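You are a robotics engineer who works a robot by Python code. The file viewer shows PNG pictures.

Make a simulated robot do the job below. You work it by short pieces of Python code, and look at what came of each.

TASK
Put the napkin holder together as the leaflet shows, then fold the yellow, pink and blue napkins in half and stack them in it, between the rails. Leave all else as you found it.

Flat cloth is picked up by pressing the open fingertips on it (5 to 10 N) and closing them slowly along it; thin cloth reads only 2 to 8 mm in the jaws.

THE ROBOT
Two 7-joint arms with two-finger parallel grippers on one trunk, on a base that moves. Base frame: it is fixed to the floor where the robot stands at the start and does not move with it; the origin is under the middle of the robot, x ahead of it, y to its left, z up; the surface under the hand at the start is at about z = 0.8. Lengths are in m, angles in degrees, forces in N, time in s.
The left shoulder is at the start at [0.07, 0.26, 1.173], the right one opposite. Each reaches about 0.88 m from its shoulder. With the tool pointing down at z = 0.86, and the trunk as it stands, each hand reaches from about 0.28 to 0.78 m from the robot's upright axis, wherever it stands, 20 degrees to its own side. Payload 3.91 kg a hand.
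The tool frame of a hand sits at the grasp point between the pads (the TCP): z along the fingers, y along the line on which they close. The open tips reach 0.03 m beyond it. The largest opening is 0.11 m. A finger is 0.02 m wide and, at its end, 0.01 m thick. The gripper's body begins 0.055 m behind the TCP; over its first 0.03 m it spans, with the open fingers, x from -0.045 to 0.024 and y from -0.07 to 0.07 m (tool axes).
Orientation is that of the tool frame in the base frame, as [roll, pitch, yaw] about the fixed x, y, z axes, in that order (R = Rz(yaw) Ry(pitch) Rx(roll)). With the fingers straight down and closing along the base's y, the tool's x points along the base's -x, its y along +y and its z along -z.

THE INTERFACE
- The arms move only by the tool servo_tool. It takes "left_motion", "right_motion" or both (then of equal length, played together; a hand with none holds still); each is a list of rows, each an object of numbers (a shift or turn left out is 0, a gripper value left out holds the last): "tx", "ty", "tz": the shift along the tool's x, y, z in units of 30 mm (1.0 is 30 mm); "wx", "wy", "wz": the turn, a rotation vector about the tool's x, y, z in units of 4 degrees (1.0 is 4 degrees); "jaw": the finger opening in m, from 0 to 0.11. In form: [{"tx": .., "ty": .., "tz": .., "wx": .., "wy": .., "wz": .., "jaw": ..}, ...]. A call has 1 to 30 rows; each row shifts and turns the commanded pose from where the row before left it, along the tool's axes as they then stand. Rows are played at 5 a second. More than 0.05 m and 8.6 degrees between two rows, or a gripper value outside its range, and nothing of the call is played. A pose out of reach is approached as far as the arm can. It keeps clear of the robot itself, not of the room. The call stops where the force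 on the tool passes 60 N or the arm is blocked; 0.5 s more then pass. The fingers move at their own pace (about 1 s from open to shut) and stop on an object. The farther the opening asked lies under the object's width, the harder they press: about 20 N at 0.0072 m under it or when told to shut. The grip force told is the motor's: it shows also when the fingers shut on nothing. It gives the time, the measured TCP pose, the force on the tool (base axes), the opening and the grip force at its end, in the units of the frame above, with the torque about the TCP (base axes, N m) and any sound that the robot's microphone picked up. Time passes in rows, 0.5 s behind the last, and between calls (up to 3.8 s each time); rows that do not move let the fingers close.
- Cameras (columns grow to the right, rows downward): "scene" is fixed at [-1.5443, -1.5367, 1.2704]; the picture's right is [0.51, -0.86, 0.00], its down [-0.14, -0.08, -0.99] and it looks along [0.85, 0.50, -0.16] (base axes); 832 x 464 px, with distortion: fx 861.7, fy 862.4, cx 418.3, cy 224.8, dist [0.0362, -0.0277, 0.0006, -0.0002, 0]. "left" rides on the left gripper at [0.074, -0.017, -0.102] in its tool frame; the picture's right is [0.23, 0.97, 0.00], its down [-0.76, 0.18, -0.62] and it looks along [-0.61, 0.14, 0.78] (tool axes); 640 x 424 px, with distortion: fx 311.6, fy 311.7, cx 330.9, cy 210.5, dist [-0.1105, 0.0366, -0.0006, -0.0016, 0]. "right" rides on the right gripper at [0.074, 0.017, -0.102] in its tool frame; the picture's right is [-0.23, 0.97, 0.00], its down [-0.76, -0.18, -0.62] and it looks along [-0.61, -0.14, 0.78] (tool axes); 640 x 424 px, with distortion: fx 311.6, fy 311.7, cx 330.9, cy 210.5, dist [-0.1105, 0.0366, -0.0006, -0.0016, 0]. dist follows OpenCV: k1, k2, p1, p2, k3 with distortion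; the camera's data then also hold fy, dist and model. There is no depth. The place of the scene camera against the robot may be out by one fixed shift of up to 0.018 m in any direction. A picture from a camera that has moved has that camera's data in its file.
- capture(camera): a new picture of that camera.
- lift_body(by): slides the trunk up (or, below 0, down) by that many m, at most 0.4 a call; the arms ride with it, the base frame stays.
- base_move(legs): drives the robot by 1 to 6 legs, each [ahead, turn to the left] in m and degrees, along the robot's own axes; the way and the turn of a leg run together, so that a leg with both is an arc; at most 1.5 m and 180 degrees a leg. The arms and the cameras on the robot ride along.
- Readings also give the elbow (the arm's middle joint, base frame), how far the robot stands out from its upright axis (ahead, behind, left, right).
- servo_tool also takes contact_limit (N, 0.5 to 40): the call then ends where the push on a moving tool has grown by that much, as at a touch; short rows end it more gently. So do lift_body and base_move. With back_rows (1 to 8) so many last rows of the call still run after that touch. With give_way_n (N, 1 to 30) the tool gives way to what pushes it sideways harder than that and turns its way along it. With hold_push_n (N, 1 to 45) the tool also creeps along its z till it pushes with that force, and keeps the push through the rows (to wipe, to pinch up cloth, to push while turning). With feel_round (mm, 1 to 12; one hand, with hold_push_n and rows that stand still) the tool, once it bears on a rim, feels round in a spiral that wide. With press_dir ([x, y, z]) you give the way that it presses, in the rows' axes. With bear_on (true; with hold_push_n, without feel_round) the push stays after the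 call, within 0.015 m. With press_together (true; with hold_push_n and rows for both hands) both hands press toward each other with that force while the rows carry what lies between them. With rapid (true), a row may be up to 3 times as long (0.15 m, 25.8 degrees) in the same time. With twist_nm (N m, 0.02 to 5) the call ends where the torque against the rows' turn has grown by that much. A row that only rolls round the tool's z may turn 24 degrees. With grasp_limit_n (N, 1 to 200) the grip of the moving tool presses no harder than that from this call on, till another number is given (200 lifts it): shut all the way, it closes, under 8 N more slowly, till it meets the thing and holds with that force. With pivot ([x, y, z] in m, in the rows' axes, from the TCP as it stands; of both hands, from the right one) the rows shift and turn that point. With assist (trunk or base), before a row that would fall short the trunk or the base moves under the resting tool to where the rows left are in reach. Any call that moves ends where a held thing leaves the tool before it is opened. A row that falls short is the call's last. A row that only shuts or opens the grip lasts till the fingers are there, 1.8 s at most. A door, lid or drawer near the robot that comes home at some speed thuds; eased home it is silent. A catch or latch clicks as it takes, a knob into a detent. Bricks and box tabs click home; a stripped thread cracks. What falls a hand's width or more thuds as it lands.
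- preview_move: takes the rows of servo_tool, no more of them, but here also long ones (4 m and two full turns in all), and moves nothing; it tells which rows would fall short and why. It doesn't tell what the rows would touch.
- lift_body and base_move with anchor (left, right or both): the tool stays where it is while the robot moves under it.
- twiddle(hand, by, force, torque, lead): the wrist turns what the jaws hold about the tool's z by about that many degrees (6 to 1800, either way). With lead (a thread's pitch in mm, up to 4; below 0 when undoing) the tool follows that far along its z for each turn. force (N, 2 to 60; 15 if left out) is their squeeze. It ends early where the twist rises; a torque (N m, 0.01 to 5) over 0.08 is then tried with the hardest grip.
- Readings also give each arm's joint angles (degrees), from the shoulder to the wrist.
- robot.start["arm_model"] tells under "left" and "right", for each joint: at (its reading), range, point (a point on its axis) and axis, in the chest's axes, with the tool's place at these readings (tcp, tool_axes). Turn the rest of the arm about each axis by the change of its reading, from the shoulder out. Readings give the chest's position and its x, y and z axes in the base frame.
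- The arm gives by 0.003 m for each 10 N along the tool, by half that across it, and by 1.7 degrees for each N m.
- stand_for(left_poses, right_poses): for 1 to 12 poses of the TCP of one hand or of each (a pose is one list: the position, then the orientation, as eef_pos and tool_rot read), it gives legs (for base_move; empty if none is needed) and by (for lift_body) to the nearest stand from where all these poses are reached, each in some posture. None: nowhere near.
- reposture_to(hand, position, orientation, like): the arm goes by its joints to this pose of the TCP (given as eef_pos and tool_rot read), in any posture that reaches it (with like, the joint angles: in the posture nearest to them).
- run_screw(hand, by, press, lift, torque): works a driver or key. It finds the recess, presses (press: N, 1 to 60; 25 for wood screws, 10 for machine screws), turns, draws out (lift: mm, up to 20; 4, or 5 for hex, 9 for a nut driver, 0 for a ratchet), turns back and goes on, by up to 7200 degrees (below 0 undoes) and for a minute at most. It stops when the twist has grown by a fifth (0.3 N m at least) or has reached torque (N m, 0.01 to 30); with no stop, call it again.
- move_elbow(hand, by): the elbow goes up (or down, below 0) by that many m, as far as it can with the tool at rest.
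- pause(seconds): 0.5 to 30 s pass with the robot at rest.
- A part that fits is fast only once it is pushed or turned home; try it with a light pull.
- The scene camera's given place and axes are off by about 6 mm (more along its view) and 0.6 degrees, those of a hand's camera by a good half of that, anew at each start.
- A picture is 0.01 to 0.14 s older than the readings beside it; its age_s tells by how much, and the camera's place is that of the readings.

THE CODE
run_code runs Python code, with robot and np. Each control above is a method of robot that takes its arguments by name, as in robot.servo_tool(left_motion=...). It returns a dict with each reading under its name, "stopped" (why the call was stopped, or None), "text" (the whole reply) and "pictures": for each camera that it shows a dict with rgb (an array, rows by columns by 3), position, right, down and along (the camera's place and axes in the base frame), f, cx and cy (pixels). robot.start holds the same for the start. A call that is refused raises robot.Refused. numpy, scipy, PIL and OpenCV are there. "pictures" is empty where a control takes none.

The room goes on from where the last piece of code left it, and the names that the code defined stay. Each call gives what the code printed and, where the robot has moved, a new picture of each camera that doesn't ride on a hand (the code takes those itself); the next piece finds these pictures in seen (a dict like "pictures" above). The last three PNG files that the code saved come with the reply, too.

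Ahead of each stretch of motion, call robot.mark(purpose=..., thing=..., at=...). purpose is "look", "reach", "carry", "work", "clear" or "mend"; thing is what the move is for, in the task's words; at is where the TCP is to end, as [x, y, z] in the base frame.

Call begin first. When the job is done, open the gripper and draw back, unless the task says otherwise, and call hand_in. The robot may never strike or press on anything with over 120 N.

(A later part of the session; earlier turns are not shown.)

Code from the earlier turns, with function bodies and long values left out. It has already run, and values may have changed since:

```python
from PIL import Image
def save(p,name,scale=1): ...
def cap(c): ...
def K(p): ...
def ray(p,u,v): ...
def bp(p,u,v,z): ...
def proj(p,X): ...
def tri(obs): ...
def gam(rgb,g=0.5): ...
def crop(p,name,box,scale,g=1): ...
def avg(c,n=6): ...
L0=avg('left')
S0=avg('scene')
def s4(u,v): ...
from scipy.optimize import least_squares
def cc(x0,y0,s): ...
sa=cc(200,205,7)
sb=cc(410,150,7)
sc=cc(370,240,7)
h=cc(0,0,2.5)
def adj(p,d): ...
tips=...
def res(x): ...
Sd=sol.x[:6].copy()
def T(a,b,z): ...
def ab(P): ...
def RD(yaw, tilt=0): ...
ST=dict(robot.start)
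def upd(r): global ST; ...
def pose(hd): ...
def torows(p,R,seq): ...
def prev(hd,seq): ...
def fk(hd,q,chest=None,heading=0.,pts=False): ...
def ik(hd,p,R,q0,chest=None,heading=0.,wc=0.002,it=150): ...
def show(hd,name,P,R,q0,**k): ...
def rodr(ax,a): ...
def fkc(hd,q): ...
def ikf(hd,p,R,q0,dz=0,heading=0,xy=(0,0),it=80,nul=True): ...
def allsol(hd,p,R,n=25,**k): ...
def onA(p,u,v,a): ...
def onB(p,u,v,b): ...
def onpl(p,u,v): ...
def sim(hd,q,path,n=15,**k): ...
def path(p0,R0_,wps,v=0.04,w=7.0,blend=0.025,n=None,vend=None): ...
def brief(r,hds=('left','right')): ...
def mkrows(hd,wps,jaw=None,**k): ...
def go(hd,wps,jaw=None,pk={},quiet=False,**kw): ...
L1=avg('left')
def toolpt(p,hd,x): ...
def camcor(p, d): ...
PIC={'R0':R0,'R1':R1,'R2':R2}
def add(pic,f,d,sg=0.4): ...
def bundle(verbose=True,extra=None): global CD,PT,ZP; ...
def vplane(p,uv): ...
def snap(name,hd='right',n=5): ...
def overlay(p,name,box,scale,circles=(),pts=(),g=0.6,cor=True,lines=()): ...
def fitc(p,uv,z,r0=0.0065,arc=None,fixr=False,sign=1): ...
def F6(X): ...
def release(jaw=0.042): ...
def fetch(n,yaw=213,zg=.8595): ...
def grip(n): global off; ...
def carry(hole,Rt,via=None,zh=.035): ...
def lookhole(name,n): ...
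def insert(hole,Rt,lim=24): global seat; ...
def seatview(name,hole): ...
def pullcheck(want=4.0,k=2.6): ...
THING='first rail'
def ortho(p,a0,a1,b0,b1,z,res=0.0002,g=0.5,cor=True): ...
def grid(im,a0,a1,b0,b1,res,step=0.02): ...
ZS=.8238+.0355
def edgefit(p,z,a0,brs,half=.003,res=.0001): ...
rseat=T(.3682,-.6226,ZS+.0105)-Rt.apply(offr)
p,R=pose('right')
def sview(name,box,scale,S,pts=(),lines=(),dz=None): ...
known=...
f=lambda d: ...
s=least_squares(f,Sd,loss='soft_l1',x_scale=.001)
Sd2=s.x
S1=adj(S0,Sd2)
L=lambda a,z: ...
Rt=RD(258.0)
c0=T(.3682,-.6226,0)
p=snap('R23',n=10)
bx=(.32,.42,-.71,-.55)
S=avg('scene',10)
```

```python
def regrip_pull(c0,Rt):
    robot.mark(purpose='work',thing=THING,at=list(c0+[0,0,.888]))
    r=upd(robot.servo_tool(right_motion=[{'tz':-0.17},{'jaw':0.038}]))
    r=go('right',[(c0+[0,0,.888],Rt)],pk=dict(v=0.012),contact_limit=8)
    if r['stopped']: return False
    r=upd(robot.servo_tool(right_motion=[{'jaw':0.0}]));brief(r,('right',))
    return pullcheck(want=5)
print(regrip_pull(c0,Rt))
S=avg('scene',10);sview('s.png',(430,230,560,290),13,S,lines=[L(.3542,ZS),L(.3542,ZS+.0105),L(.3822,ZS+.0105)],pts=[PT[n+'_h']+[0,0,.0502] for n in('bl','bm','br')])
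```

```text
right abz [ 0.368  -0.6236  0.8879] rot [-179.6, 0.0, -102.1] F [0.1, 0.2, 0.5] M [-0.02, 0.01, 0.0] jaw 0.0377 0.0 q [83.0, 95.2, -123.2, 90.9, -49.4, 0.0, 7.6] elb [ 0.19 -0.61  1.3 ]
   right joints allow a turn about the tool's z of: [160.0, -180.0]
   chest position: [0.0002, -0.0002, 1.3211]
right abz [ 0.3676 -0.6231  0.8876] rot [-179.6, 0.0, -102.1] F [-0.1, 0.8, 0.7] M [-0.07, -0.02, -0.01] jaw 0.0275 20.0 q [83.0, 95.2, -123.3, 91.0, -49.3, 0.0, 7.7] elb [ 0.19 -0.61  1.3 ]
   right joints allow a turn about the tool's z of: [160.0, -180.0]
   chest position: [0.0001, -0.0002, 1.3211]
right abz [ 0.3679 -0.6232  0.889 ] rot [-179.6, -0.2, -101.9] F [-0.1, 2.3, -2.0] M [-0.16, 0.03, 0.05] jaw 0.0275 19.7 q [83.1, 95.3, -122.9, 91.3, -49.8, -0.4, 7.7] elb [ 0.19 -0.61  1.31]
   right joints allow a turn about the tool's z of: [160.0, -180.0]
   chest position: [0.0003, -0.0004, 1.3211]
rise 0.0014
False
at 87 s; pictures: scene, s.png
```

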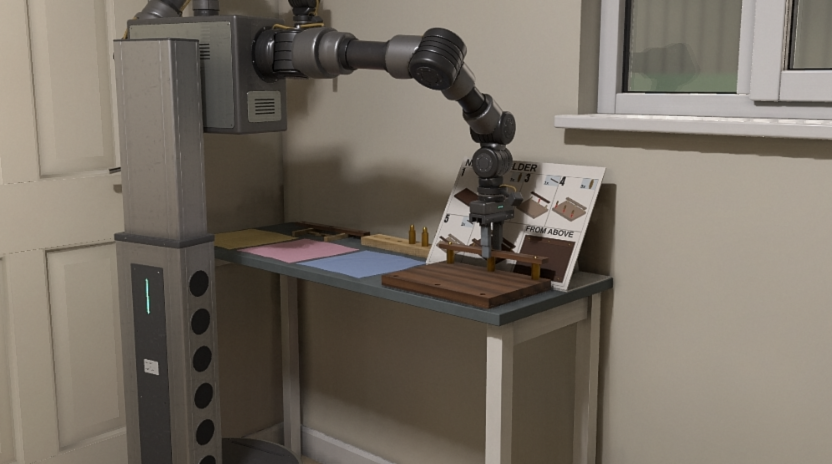

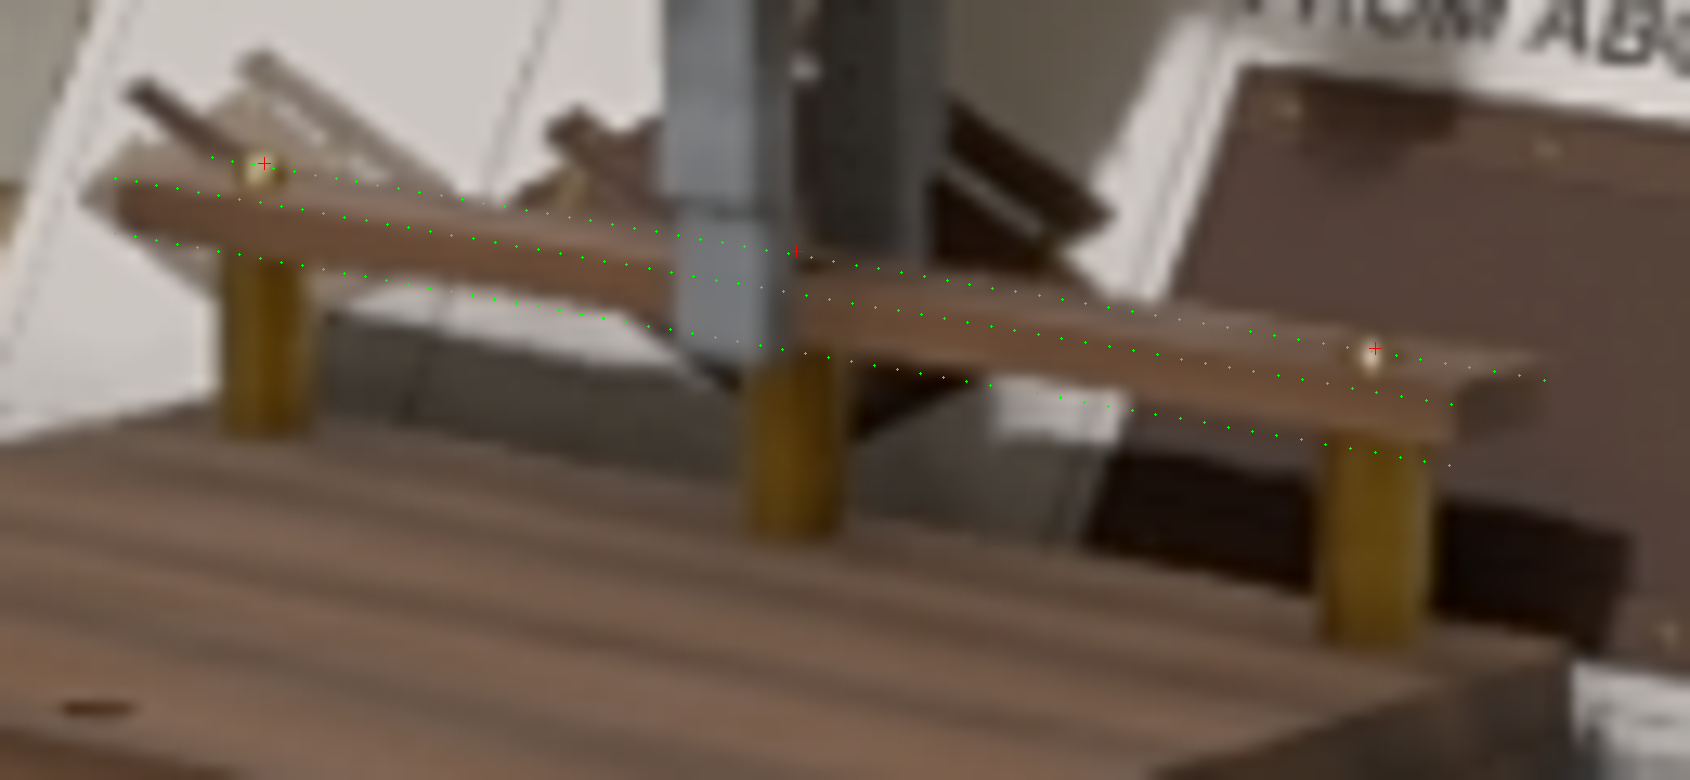

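```python
cl=T(.3693,-.4976,0);cr=T(.3672,-.7476,0)
robot.mark(purpose='mend',thing=THING,at=list(cl+[0,0,.902]))
r=upd(robot.servo_tool(right_motion=[{'tz':0.08},{'jaw':0.037}]));brief(r,('right',))
p,R=pose('right')
seq=path(p,R,[(c0+[0,0,.922],Rt),(cl+[0,0,.922],Rt),(cl+[0,0,.908],Rt)],v=0.025,blend=0.008)
rows=torows(p,R,[(q,Q,0.037 if (q[2]<.912 and i<5) else 0.015) for i,(q,Q) in enumerate(seq)])
r=upd(robot.servo_tool(right_motion=rows));brief(r,('right',))
r=upd(robot.servo_tool(right_motion=[{}]*4,hold_push_n=6));brief(r,('right',))
r=upd(robot.servo_tool(right_motion=[{}]*9,hold_push_n=42));brief(r,('right',))
S=avg('scene',10);sview('s.png',(430,230,560,290),13,S,lines=[L(.3542,ZS),L(.3542,ZS+.0105),L(.3822,ZS+.0105)],pts=[PT[n+'_h']+[0,0,.0502] for n in('bl','bm','br')])
p=snap('R24',n=10);bx=(.32,.42,-.585,-.43);Image.fromarray(grid(ortho(p,*bx,ZS+.0105,res=.00015,g=.5),*bx,.00015)).save('r.png')
```

```text
right abz [ 0.3682 -0.6234  0.8876] rot [-179.6, -0.1, -101.9] F [0.0, 0.3, 0.5] M [-0.04, -0.02, 0.0] jaw 0.0377 0.0 q [82.9, 95.1, -123.1, 91.0, -49.4, -0.2, 7.7] elb [ 0.19 -0.61  1.3 ]
   right joints allow a turn about the tool's z of: [160.0, -180.0]
   chest position: [0.0002, -0.0004, 1.3211]
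right abz [ 0.3688 -0.4984  0.9079] rot [-180.0, 0.2, -102.0] F [-0.1, 0.4, 0.2] M [-0.04, -0.02, -0.01] jaw 0.0146 0.1 q [80.6, 91.9, -116.3, 114.1, -56.5, -13.3, 30.0] elb [ 0.21 -0.61  1.3 ]
   right joints allow a turn about the tool's z of: [140.0, -200.0]
   chest position: [0.0, -0.0004, 1.3211]
right abz [ 0.3698 -0.4973  0.9019] rot [-179.9, 0.2, -101.9] F [0.4, 0.5, 1.2] M [-0.05, 0.0, -0.01] jaw 0.0146 0.0 q [79.7, 91.1, -116.9, 113.4, -54.9, -13.5, 29.8] elb [ 0.21 -0.61  1.3 ]
   right joints allow a turn about the tool's z of: [140.0, -200.0]
   chest position: [0.0, -0.0001, 1.3212]
right abz [ 0.3694 -0.4968  0.9017] rot [-179.7, -0.1, -101.9] F [-0.6, -5.6, 41.7] M [-0.07, 0.21, 0.06] jaw 0.0146 0.0 q [79.2, 90.8, -116.9, 112.8, -54.3, -13.6, 29.5] elb [ 0.22 -0.61  1.3 ]
   right joints allow a turn about the tool's z of: [140.0, -200.0]
   chest position: [-0.0022, 0.0038, 1.3212]
at 93 s; pictures: scene, s.png, r.png
```

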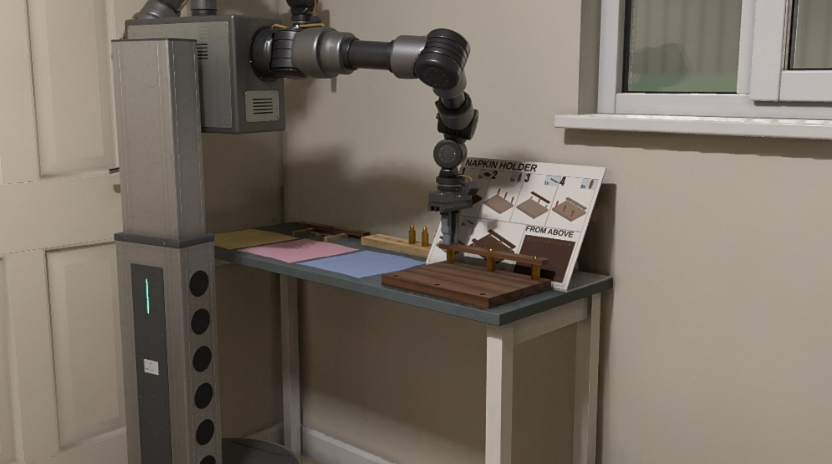

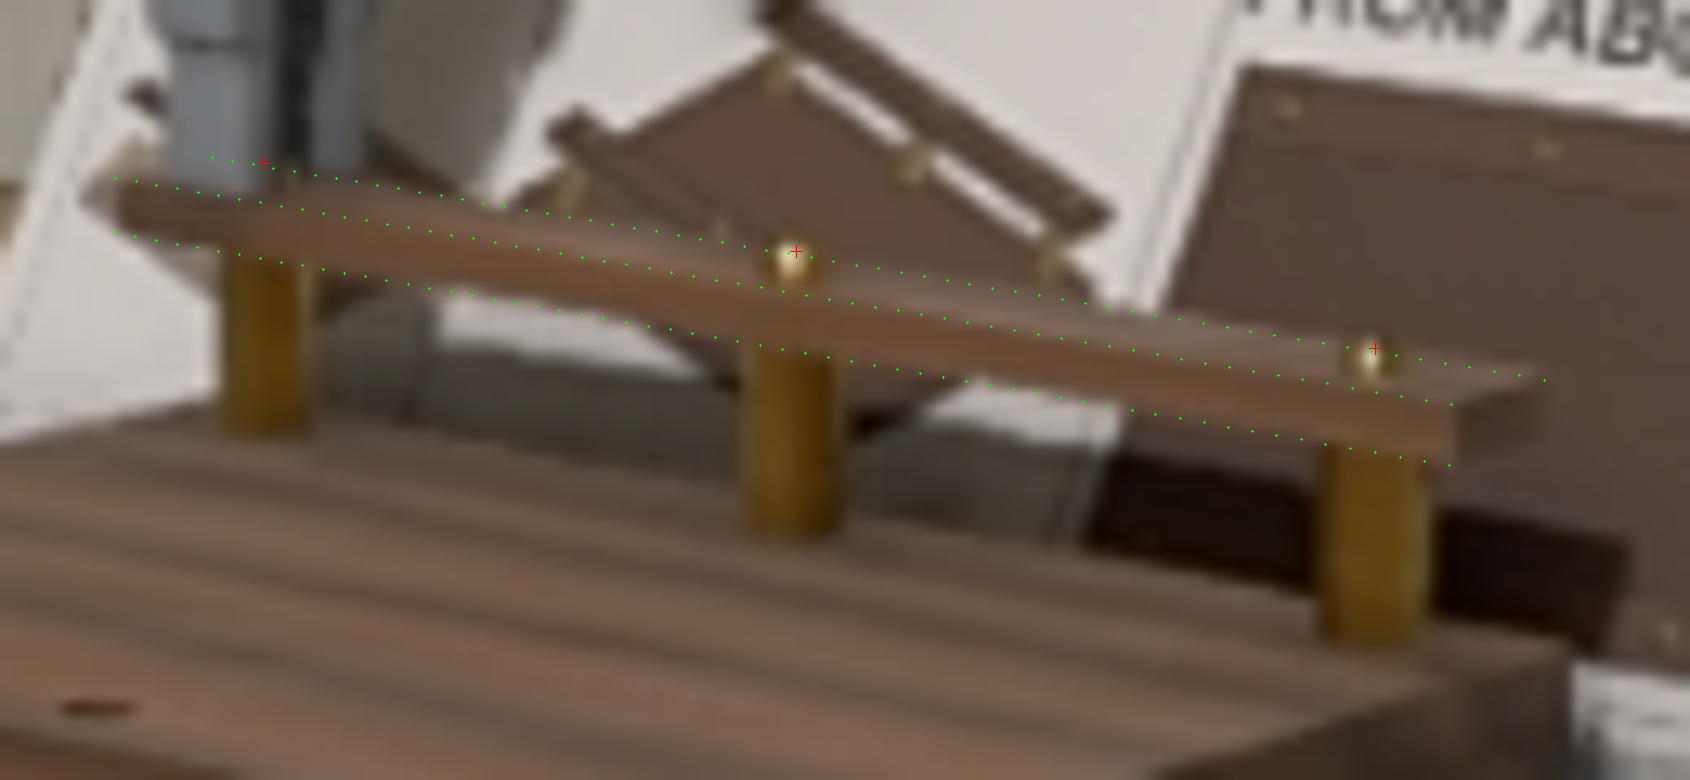

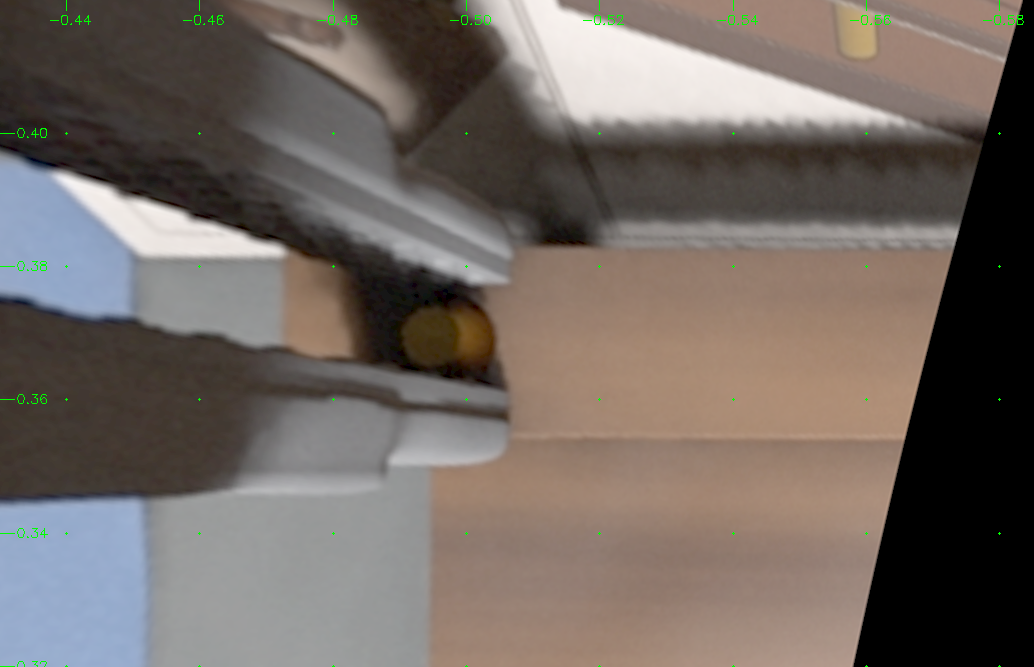

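```python
CDr=CD.copy();CD=np.zeros(6)
for pic,dd in ((L0,dict(r1a=(640,92),r1b=(927,218),r1c=(1162,332),r2b=(997,78),r2c=(1246,215))),(L1,dict(r1b=(736,24),r1c=(794,205),r2c=(874,183)))):
    for n,uv in dd.items():
        P,rad,px=fitc(pic,h(*uv),.823,r0=.0066);print(n,ab(P).round(4),round(rad,4))
bx=(.43,.57,-.06,.28);Image.fromarray(np.concatenate([ortho(L0,*bx,.823,res=.00022,g=.35),ortho(L1,*bx,.823,res=.00022,g=.35)],0)).save('l.png')
CD=CDr
ims=[ortho(PIC['R24'],.355,.383,-.512,-.484,.8708,res=.00005,g=.35),ortho(PIC['R23'],.354,.382,-.637,-.609,.8708,res=.00005,g=.35)]
m=min(i.shape[0] for i in ims);Image.fromarray(np.concatenate([i[:m] for i in ims],1)).save('r.png')
```

```text
r1a [ 0.532  -0.0185  0.823 ] 0.0072
r1b [0.5295 0.1067 0.823 ] 0.007
r1c [0.5271 0.2317 0.823 ] 0.0072
r2b [0.4702 0.105  0.823 ] 0.0067
r2c [0.4672 0.2308 0.823 ] 0.0071
r1b [0.5309 0.1059 0.823 ] 0.0069
r1c [0.5283 0.231  0.823 ] 0.0068
r2c [0.4678 0.2297 0.823 ] 0.0069
at 93 s; pictures: l.png, r.png
```

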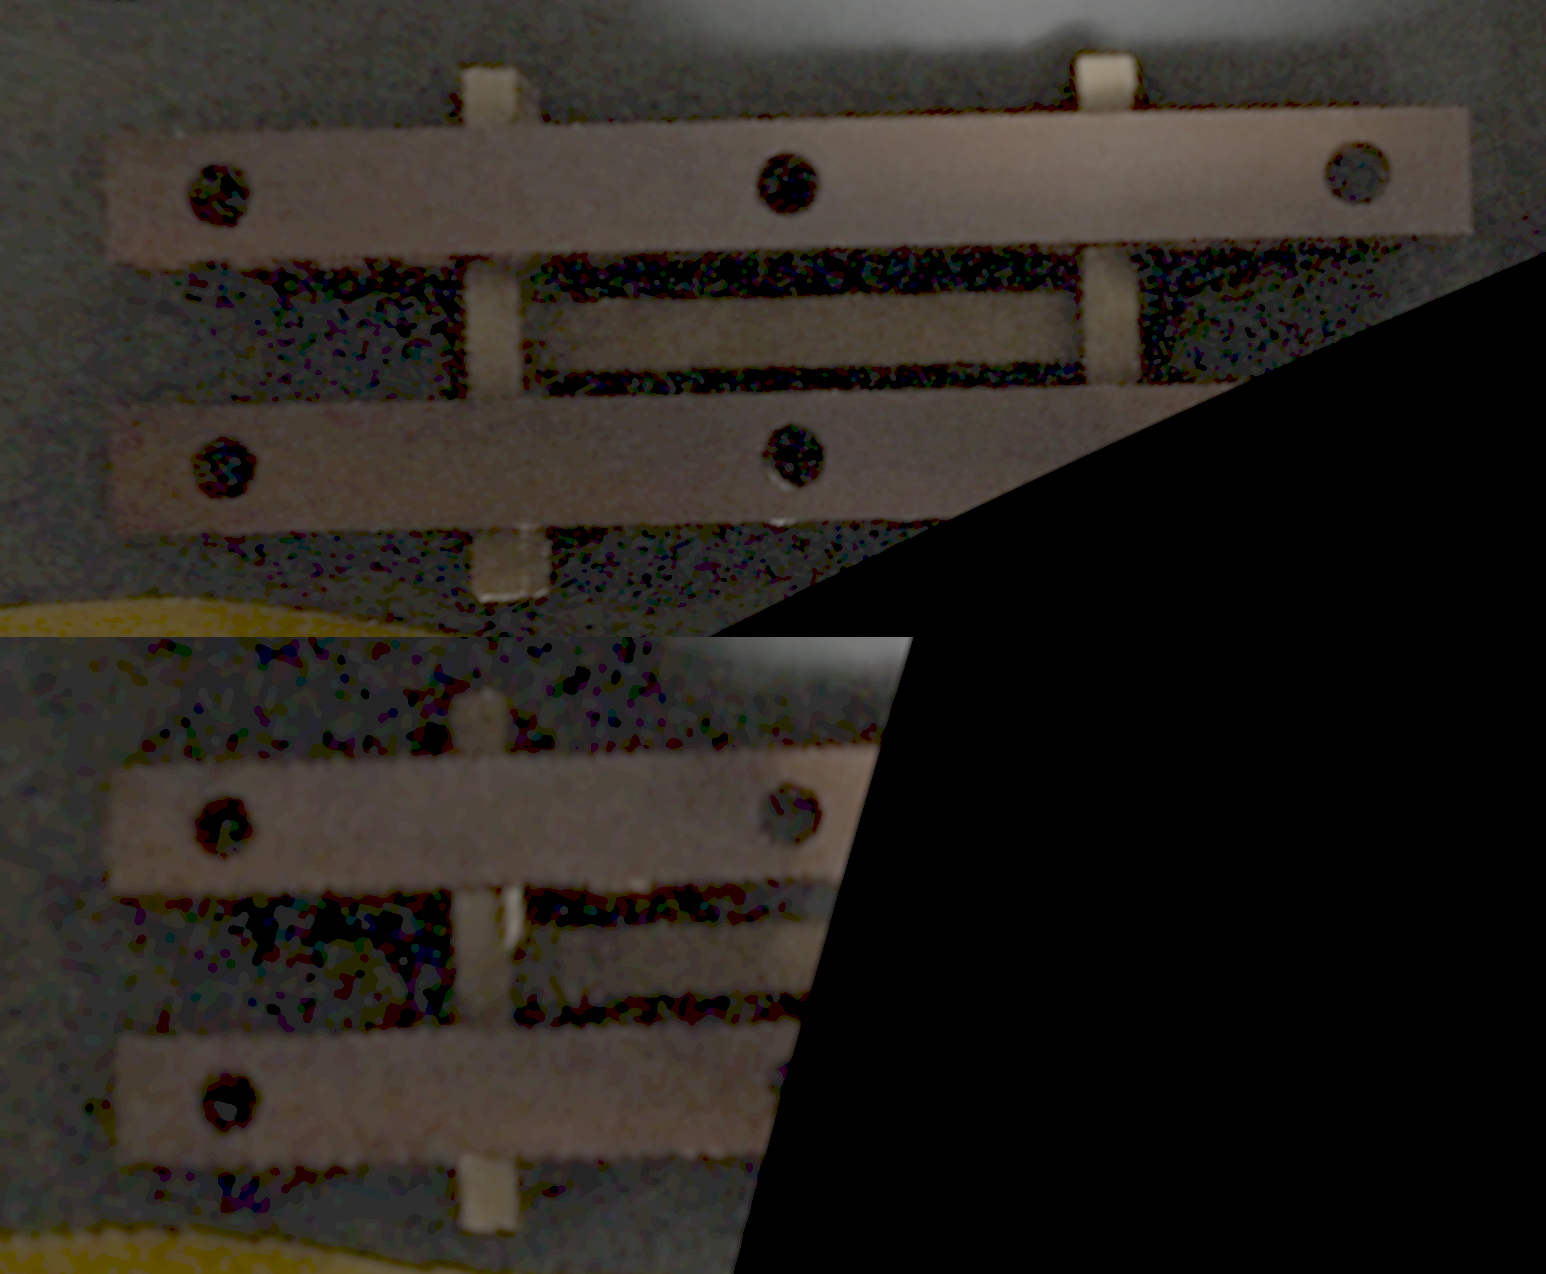

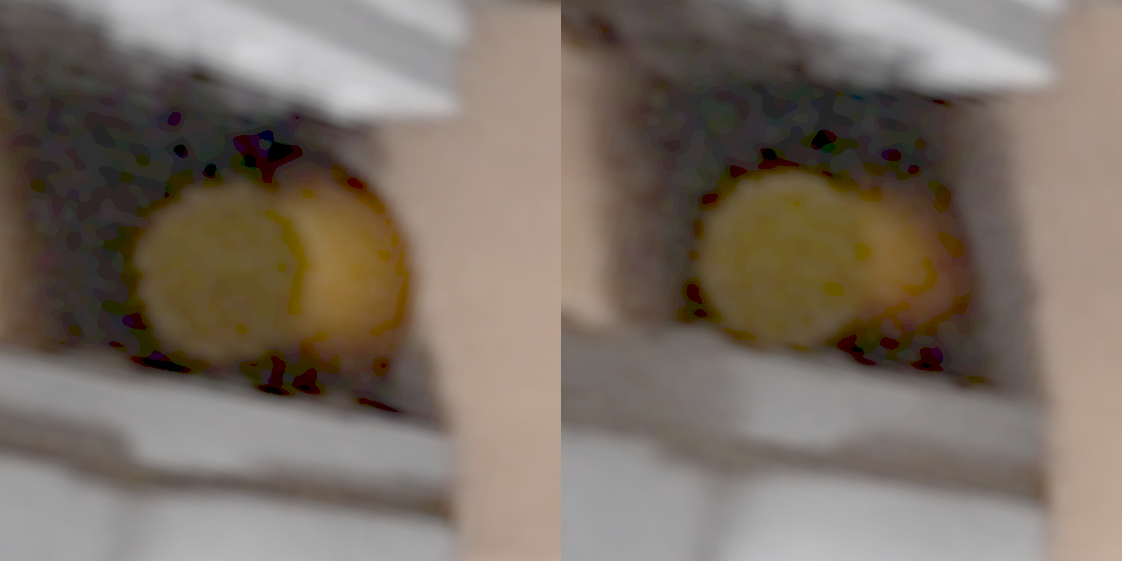

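```python
def unload():
    d=ST['right_wrist_force'][2]/2.6e3
    return d
robot.mark(purpose='mend',thing=THING,at=list(cr+[0,0,.902]))
p,R=pose('right');p=p-[0,0,unload()]
seq=path(p,R,[(cl+[0,0,.924],Rt),(cr+[0,0,.924],Rt),(cr+[0,0,.906],Rt)],v=0.03,blend=0.01)
r=upd(robot.servo_tool(right_motion=torows(p,R,[(q,Q,None) for q,Q in seq])));brief(r,('right',))
e=ab(pose('right')[0])-ab(cr);print(e)
if np.abs(e[:2]).max()<.003:
    r=upd(robot.servo_tool(right_motion=[{}]*12,hold_push_n=42));brief(r,('right',))
p=snap('R25',n=10);bx=(.32,.42,-.83,-.68);Image.fromarray(grid(ortho(p,*bx,.8708,res=.00015,g=.5),*bx,.00015)).save('r.png')
```

```text
right abz [ 0.3656 -0.7488  0.9059] rot [179.5, 0.5, -102.4] F [0.1, 0.4, 0.3] M [-0.06, 0.01, 0.0] jaw 0.0146 0.1 q [68.5, 90.1, -113.7, 59.6, -49.6, 21.5, -10.3] elb [ 0.22 -0.61  1.3 ]
   right joints allow a turn about the tool's z of: [180.0, -160.0]
   chest position: [0.0001, -0.0004, 1.3211]
[-0.00156562 -0.00123736  0.9059    ]
right abz [ 0.365  -0.7486  0.9016] rot [-179.8, 0.0, -102.5] F [2.1, -3.8, 41.4] M [-0.08, -0.02, 0.13] jaw 0.015 0.1 q [66.5, 88.9, -114.9, 58.3, -46.0, 23.0, -8.8] elb [ 0.22 -0.61  1.3 ]
   right joints allow a turn about the tool's z of: [180.0, -160.0]
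   chest position: [-0.0014, 0.0062, 1.3212]
at 99 s; pictures: scene, r.png
```

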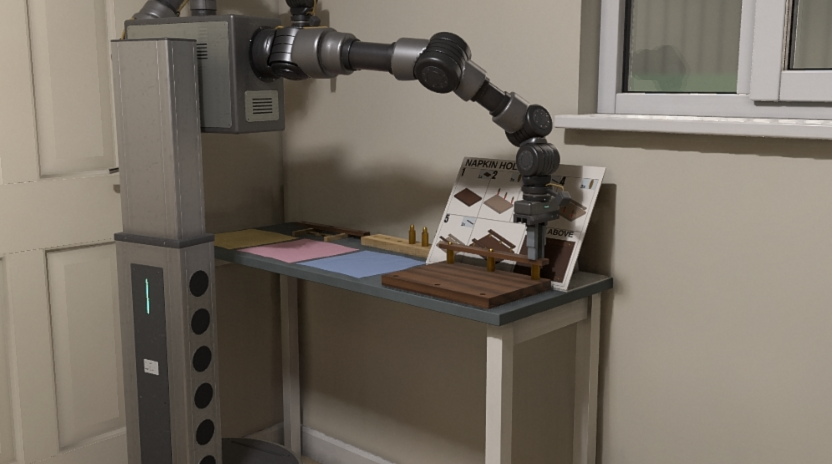

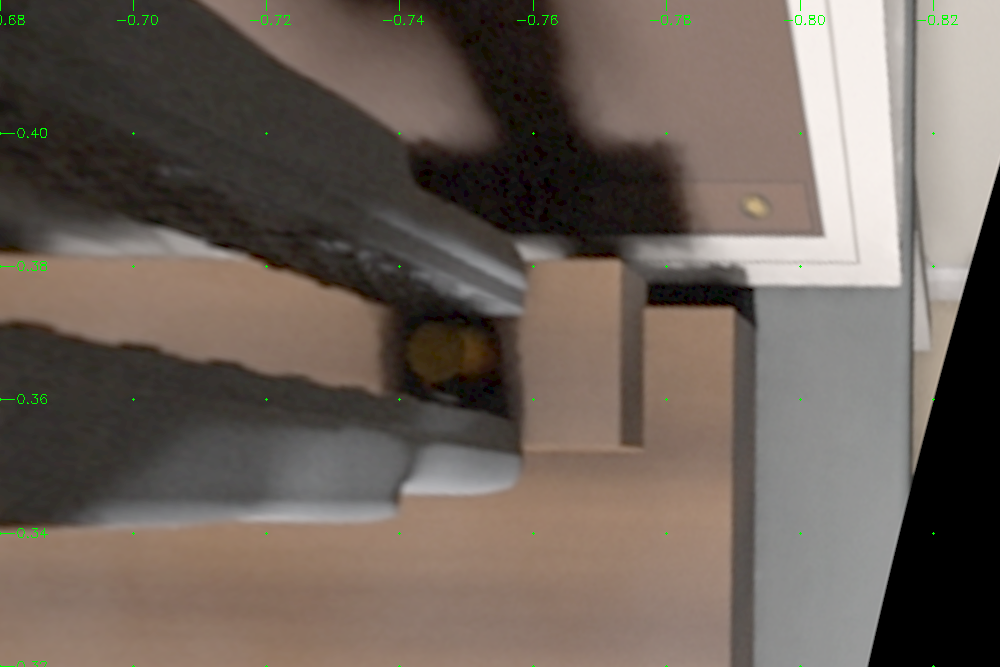

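```python
robot.mark(purpose='work',thing=THING,at=list(cr+[0,0,.888]))
d=unload()+.002
r=upd(robot.servo_tool(right_motion=[{'tz':-d/.06},{'tz':-d/.06},{'jaw':0.038}]));brief(r,('right',))
r=go('right',[(cr+[0,0,.888],Rt)],pk=dict(v=0.012),contact_limit=8)
if not r['stopped']:
    r=upd(robot.servo_tool(right_motion=[{'jaw':0.0}]));brief(r,('right',))
    print(pullcheck(want=4))
S=avg('scene',10);sview('s.png',(430,230,560,290),13,S,lines=[L(.3542,ZS),L(.3542,ZS+.0105),L(.3822,ZS+.0105)],pts=[PT[n+'_h']+[0,0,.0502] for n in('bl','bm','br')])
```

```text
right abz [ 0.3651 -0.7486  0.9027] rot [179.4, 0.5, -102.2] F [-0.1, 0.4, 0.4] M [-0.05, -0.01, -0.01] jaw 0.0377 0.1 q [67.3, 89.8, -113.3, 59.6, -48.9, 21.6, -10.1] elb [ 0.22 -0.61  1.3 ]
   right joints allow a turn about the tool's z of: [180.0, -160.0]
   chest position: [0.0002, -0.0006, 1.3211]
right abz [ 0.3677 -0.7479  0.8876] rot [-180.0, -0.2, -102.2] F [0.1, 0.2, 0.4] M [-0.03, 0.02, 0.0] jaw 0.0377 0.0 q [64.7, 88.4, -114.9, 59.5, -43.7, 22.1, -6.9] elb [ 0.22 -0.61  1.29]
   right joints allow a turn about the tool's z of: [180.0, -160.0]
   chest position: [0.0002, -0.0004, 1.3211]
right abz [ 0.3678 -0.7482  0.8883] rot [-180.0, -0.2, -102.2] F [0.1, 0.4, 0.4] M [-0.04, 0.02, 0.0] jaw 0.0275 19.9 q [64.8, 88.4, -114.8, 59.4, -44.0, 22.2, -7.1] elb [ 0.22 -0.61  1.29]
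   right joints allow a turn about the tool's z of: [180.0, -160.0]
   chest position: [0.0002, -0.0004, 1.3211]
right abz [ 0.3679 -0.748   0.8897] rot [180.0, -0.4, -102.1] F [-0.4, -1.9, 0.1] M [-0.19, 0.04, 0.03] jaw 0.0275 20.1 q [65.1, 88.8, -114.4, 60.0, -44.5, 21.3, -7.3] elb [ 0.22 -0.61  1.29]
   right joints allow a turn about the tool's z of: [180.0, -160.0]
   chest position: [-0.0, -0.0008, 1.3211]
rise 0.0014
False
at 104 s; pictures: scene, s.png
```

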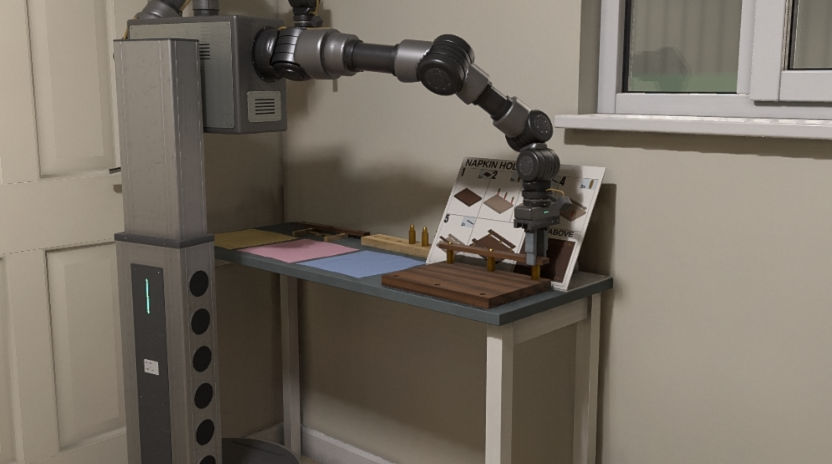

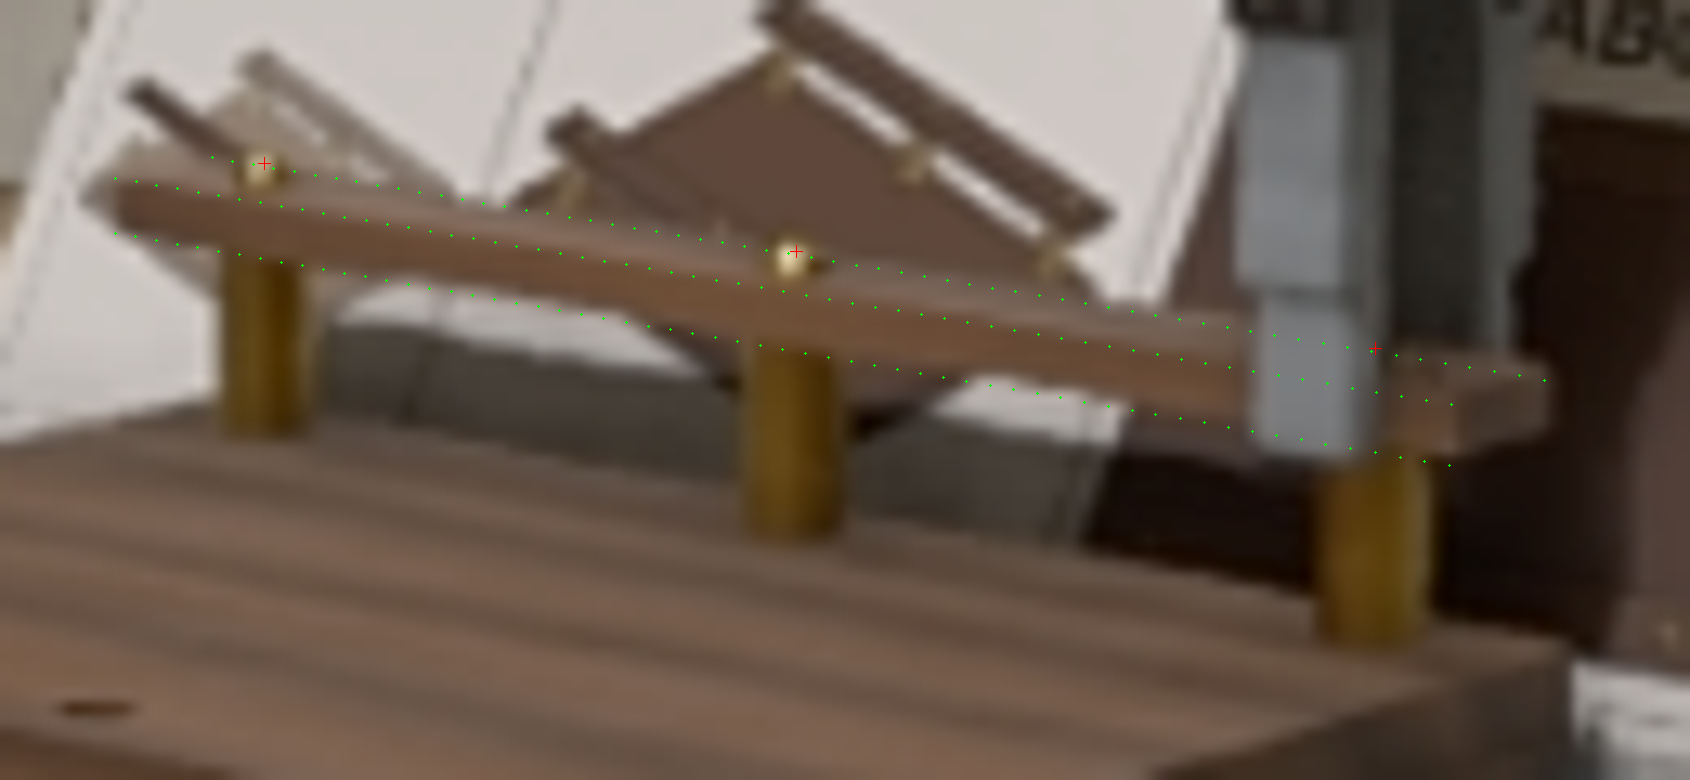

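```python
robot.mark(purpose='mend',thing=THING,at=list(cl+[0,0,.911]))
r=upd(robot.servo_tool(right_motion=[{'tz':0.05},{'jaw':0.044}]))
r=go('right',[(cl+[0,0,.888],Rt)],pk=dict(v=0.035))
e=ab(pose('right')[0])-ab(cl);print(e.round(4))
if abs(e[0])>.0012 or abs(e[1])>.002: r=go('right',[(cl+[0,0,.888],Rt)])
r=upd(robot.servo_tool(right_motion=[{'jaw':0.0}]));brief(r,('right',))
r=upd(robot.servo_tool(right_motion=[{'tz':-0.035}]*3+[{},{}]));brief(r,('right',))
def railview(a=.3682,name='s.png'):
    S=avg('scene',10);sview(name,(430,225,560,290),13,S,lines=[L(a-.014,ZS+.001),L(a-.014,.8708),L(a+.014,.8708)],pts=[T(a+d,b,.8748) for d,b in((.001,-.4976),(0,-.6226),(-.001,-.7476))])
railview()
```

```text
right abz [ 0.3691 -0.4971  0.8872] rot [179.8, -0.3, -102.1] F [0.0, 0.3, 0.4] M [-0.03, 0.0, 0.0] jaw 0.0435 0.1 q [64.6, 89.3, -104.9, 111.9, -52.2, -14.4, 29.9] elb [ 0.22 -0.61  1.3 ]
   right joints allow a turn about the tool's z of: [140.0, -200.0]
   chest position: [-0.0, -0.0004, 1.3211]
[-0.0002  0.0005  0.8872]
right abz [ 0.3692 -0.4973  0.8868] rot [179.7, -0.2, -102.1] F [-0.8, 0.8, 0.9] M [-0.05, 0.02, -0.01] jaw 0.0275 20.2 q [64.6, 89.3, -105.0, 111.8, -52.2, -14.3, 29.8] elb [ 0.22 -0.61  1.3 ]
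   right joints allow a turn about the tool's z of: [140.0, -200.0]
   chest position: [-0.0, -0.0002, 1.3211]
right abz [ 0.3697 -0.498   0.8883] rot [179.7, 0.0, -102.1] F [0.0, 1.4, -5.5] M [0.03, -0.01, -0.02] jaw 0.0275 19.8 q [64.7, 89.6, -104.7, 111.9, -52.4, -14.0, 29.7] elb [ 0.22 -0.61  1.3 ]
   right joints allow a turn about the tool's z of: [140.0, -200.0]
   chest position: [0.0005, -0.0009, 1.3211]
at 109 s; pictures: scene, s.png
```

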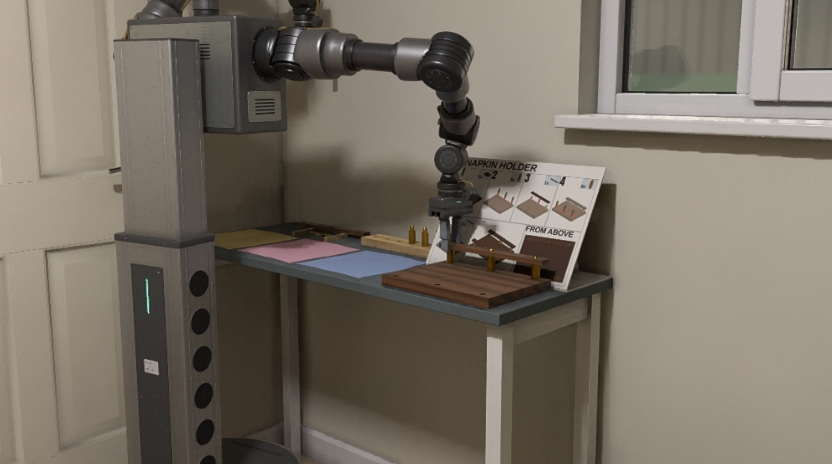

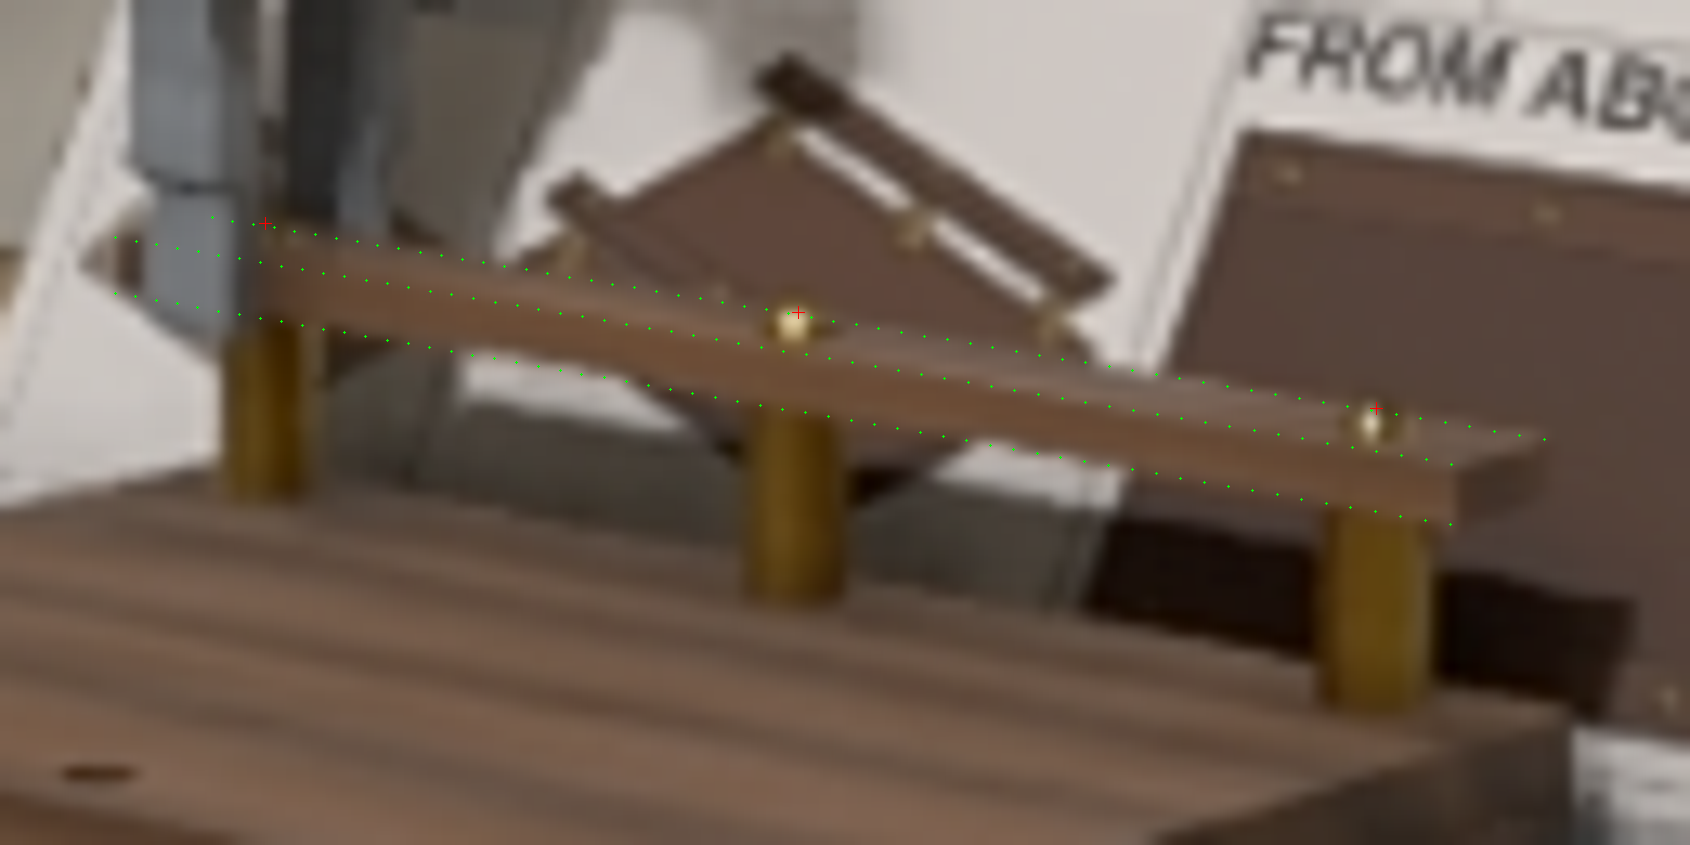

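```python
p,R=pose('right')
r=go('right',[(p+[0,0,.0185],R)],pk=dict(v=0.004),contact_limit=9)
railview()
p=snap('R26',n=10);zt=pose('right')[0][2]-(.8868-.8708);bx=(.32,.42,-.585,-.43);Image.fromarray(grid(ortho(p,*bx,zt,res=.00015,g=.5),*bx,.00015)).save('r.png')
```

```text
right abz [ 0.3692 -0.4982  0.908 ] rot [179.8, 0.0, -102.0] F [0.0, -1.0, -0.5] M [0.0, -0.03, 0.04] jaw 0.0275 20.1 q [66.3, 91.4, -102.4, 114.1, -56.4, -13.3, 30.7] elb [ 0.21 -0.61  1.31]
   right joints allow a turn about the tool's z of: [140.0, -200.0]
   chest position: [-0.0001, -0.0008, 1.3211]
at 111 s; pictures: scene, s.png, r.png
```

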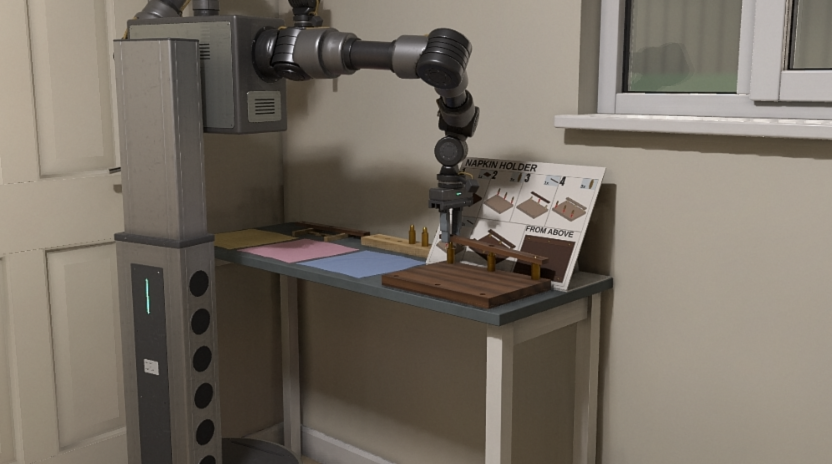

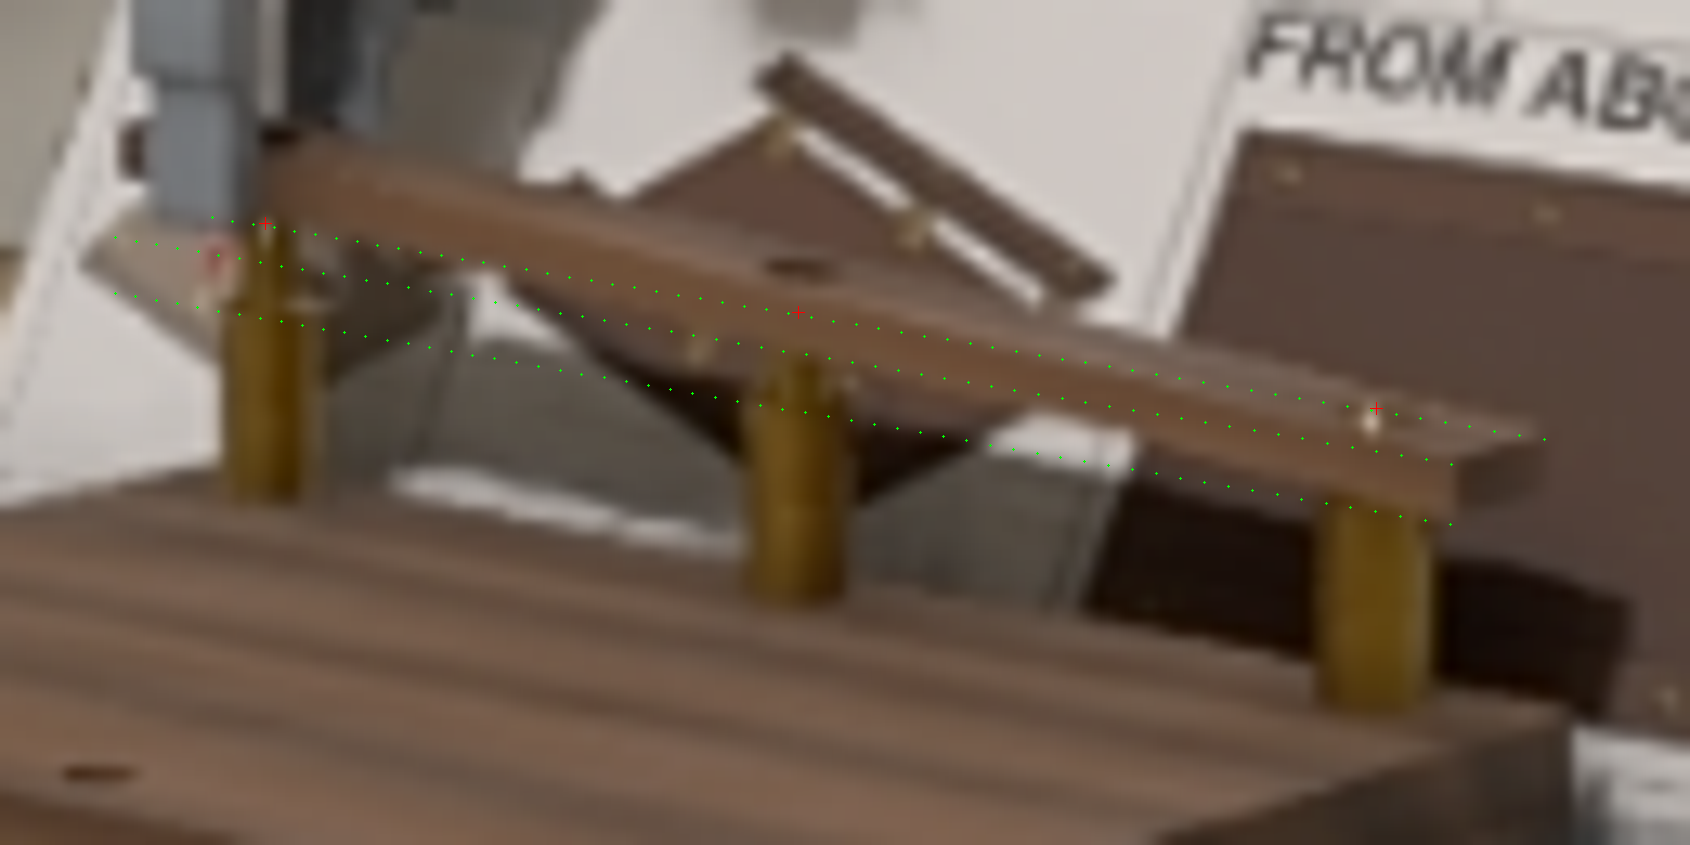

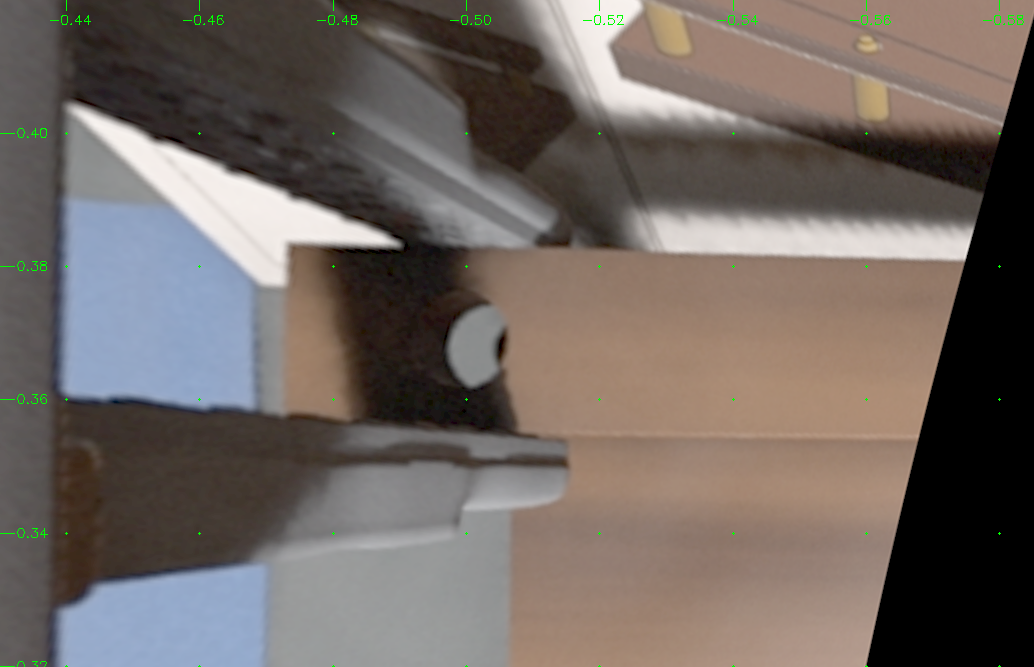

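```python
rows=[{'tx':0.012,'wy':0.1}]+[{'wy':0.2}]*4+[{'tx':-0.012,'wy':0.15},{'tx':-0.015,'wy':0.07},{},{}]
r=upd(robot.servo_tool(right_motion=rows,pivot=[0,0,0.021]));brief(r,('right',))
railview()
p=snap('R27',n=10);zt=pose('right')[0][2]-(.8868-.8708);bx=(.32,.42,-.585,-.43);Image.fromarray(grid(ortho(p,*bx,zt,res=.00015,g=.5),*bx,.00015)).save('r.png')
```

```text
right abz [ 0.3694 -0.4959  0.908 ] rot [179.8, -4.5, -102.0] F [-0.5, -2.9, -0.7] M [0.1, -0.03, -0.02] jaw 0.0275 20.3 q [66.2, 89.5, -101.9, 116.2, -60.2, -18.8, 35.1] elb [ 0.22 -0.61  1.3 ]
   right joints allow a turn about the tool's z of: [130.0, -200.0]
   chest position: [0.0001, -0.001, 1.3211]
at 113 s; pictures: scene, s.png, r.png
```

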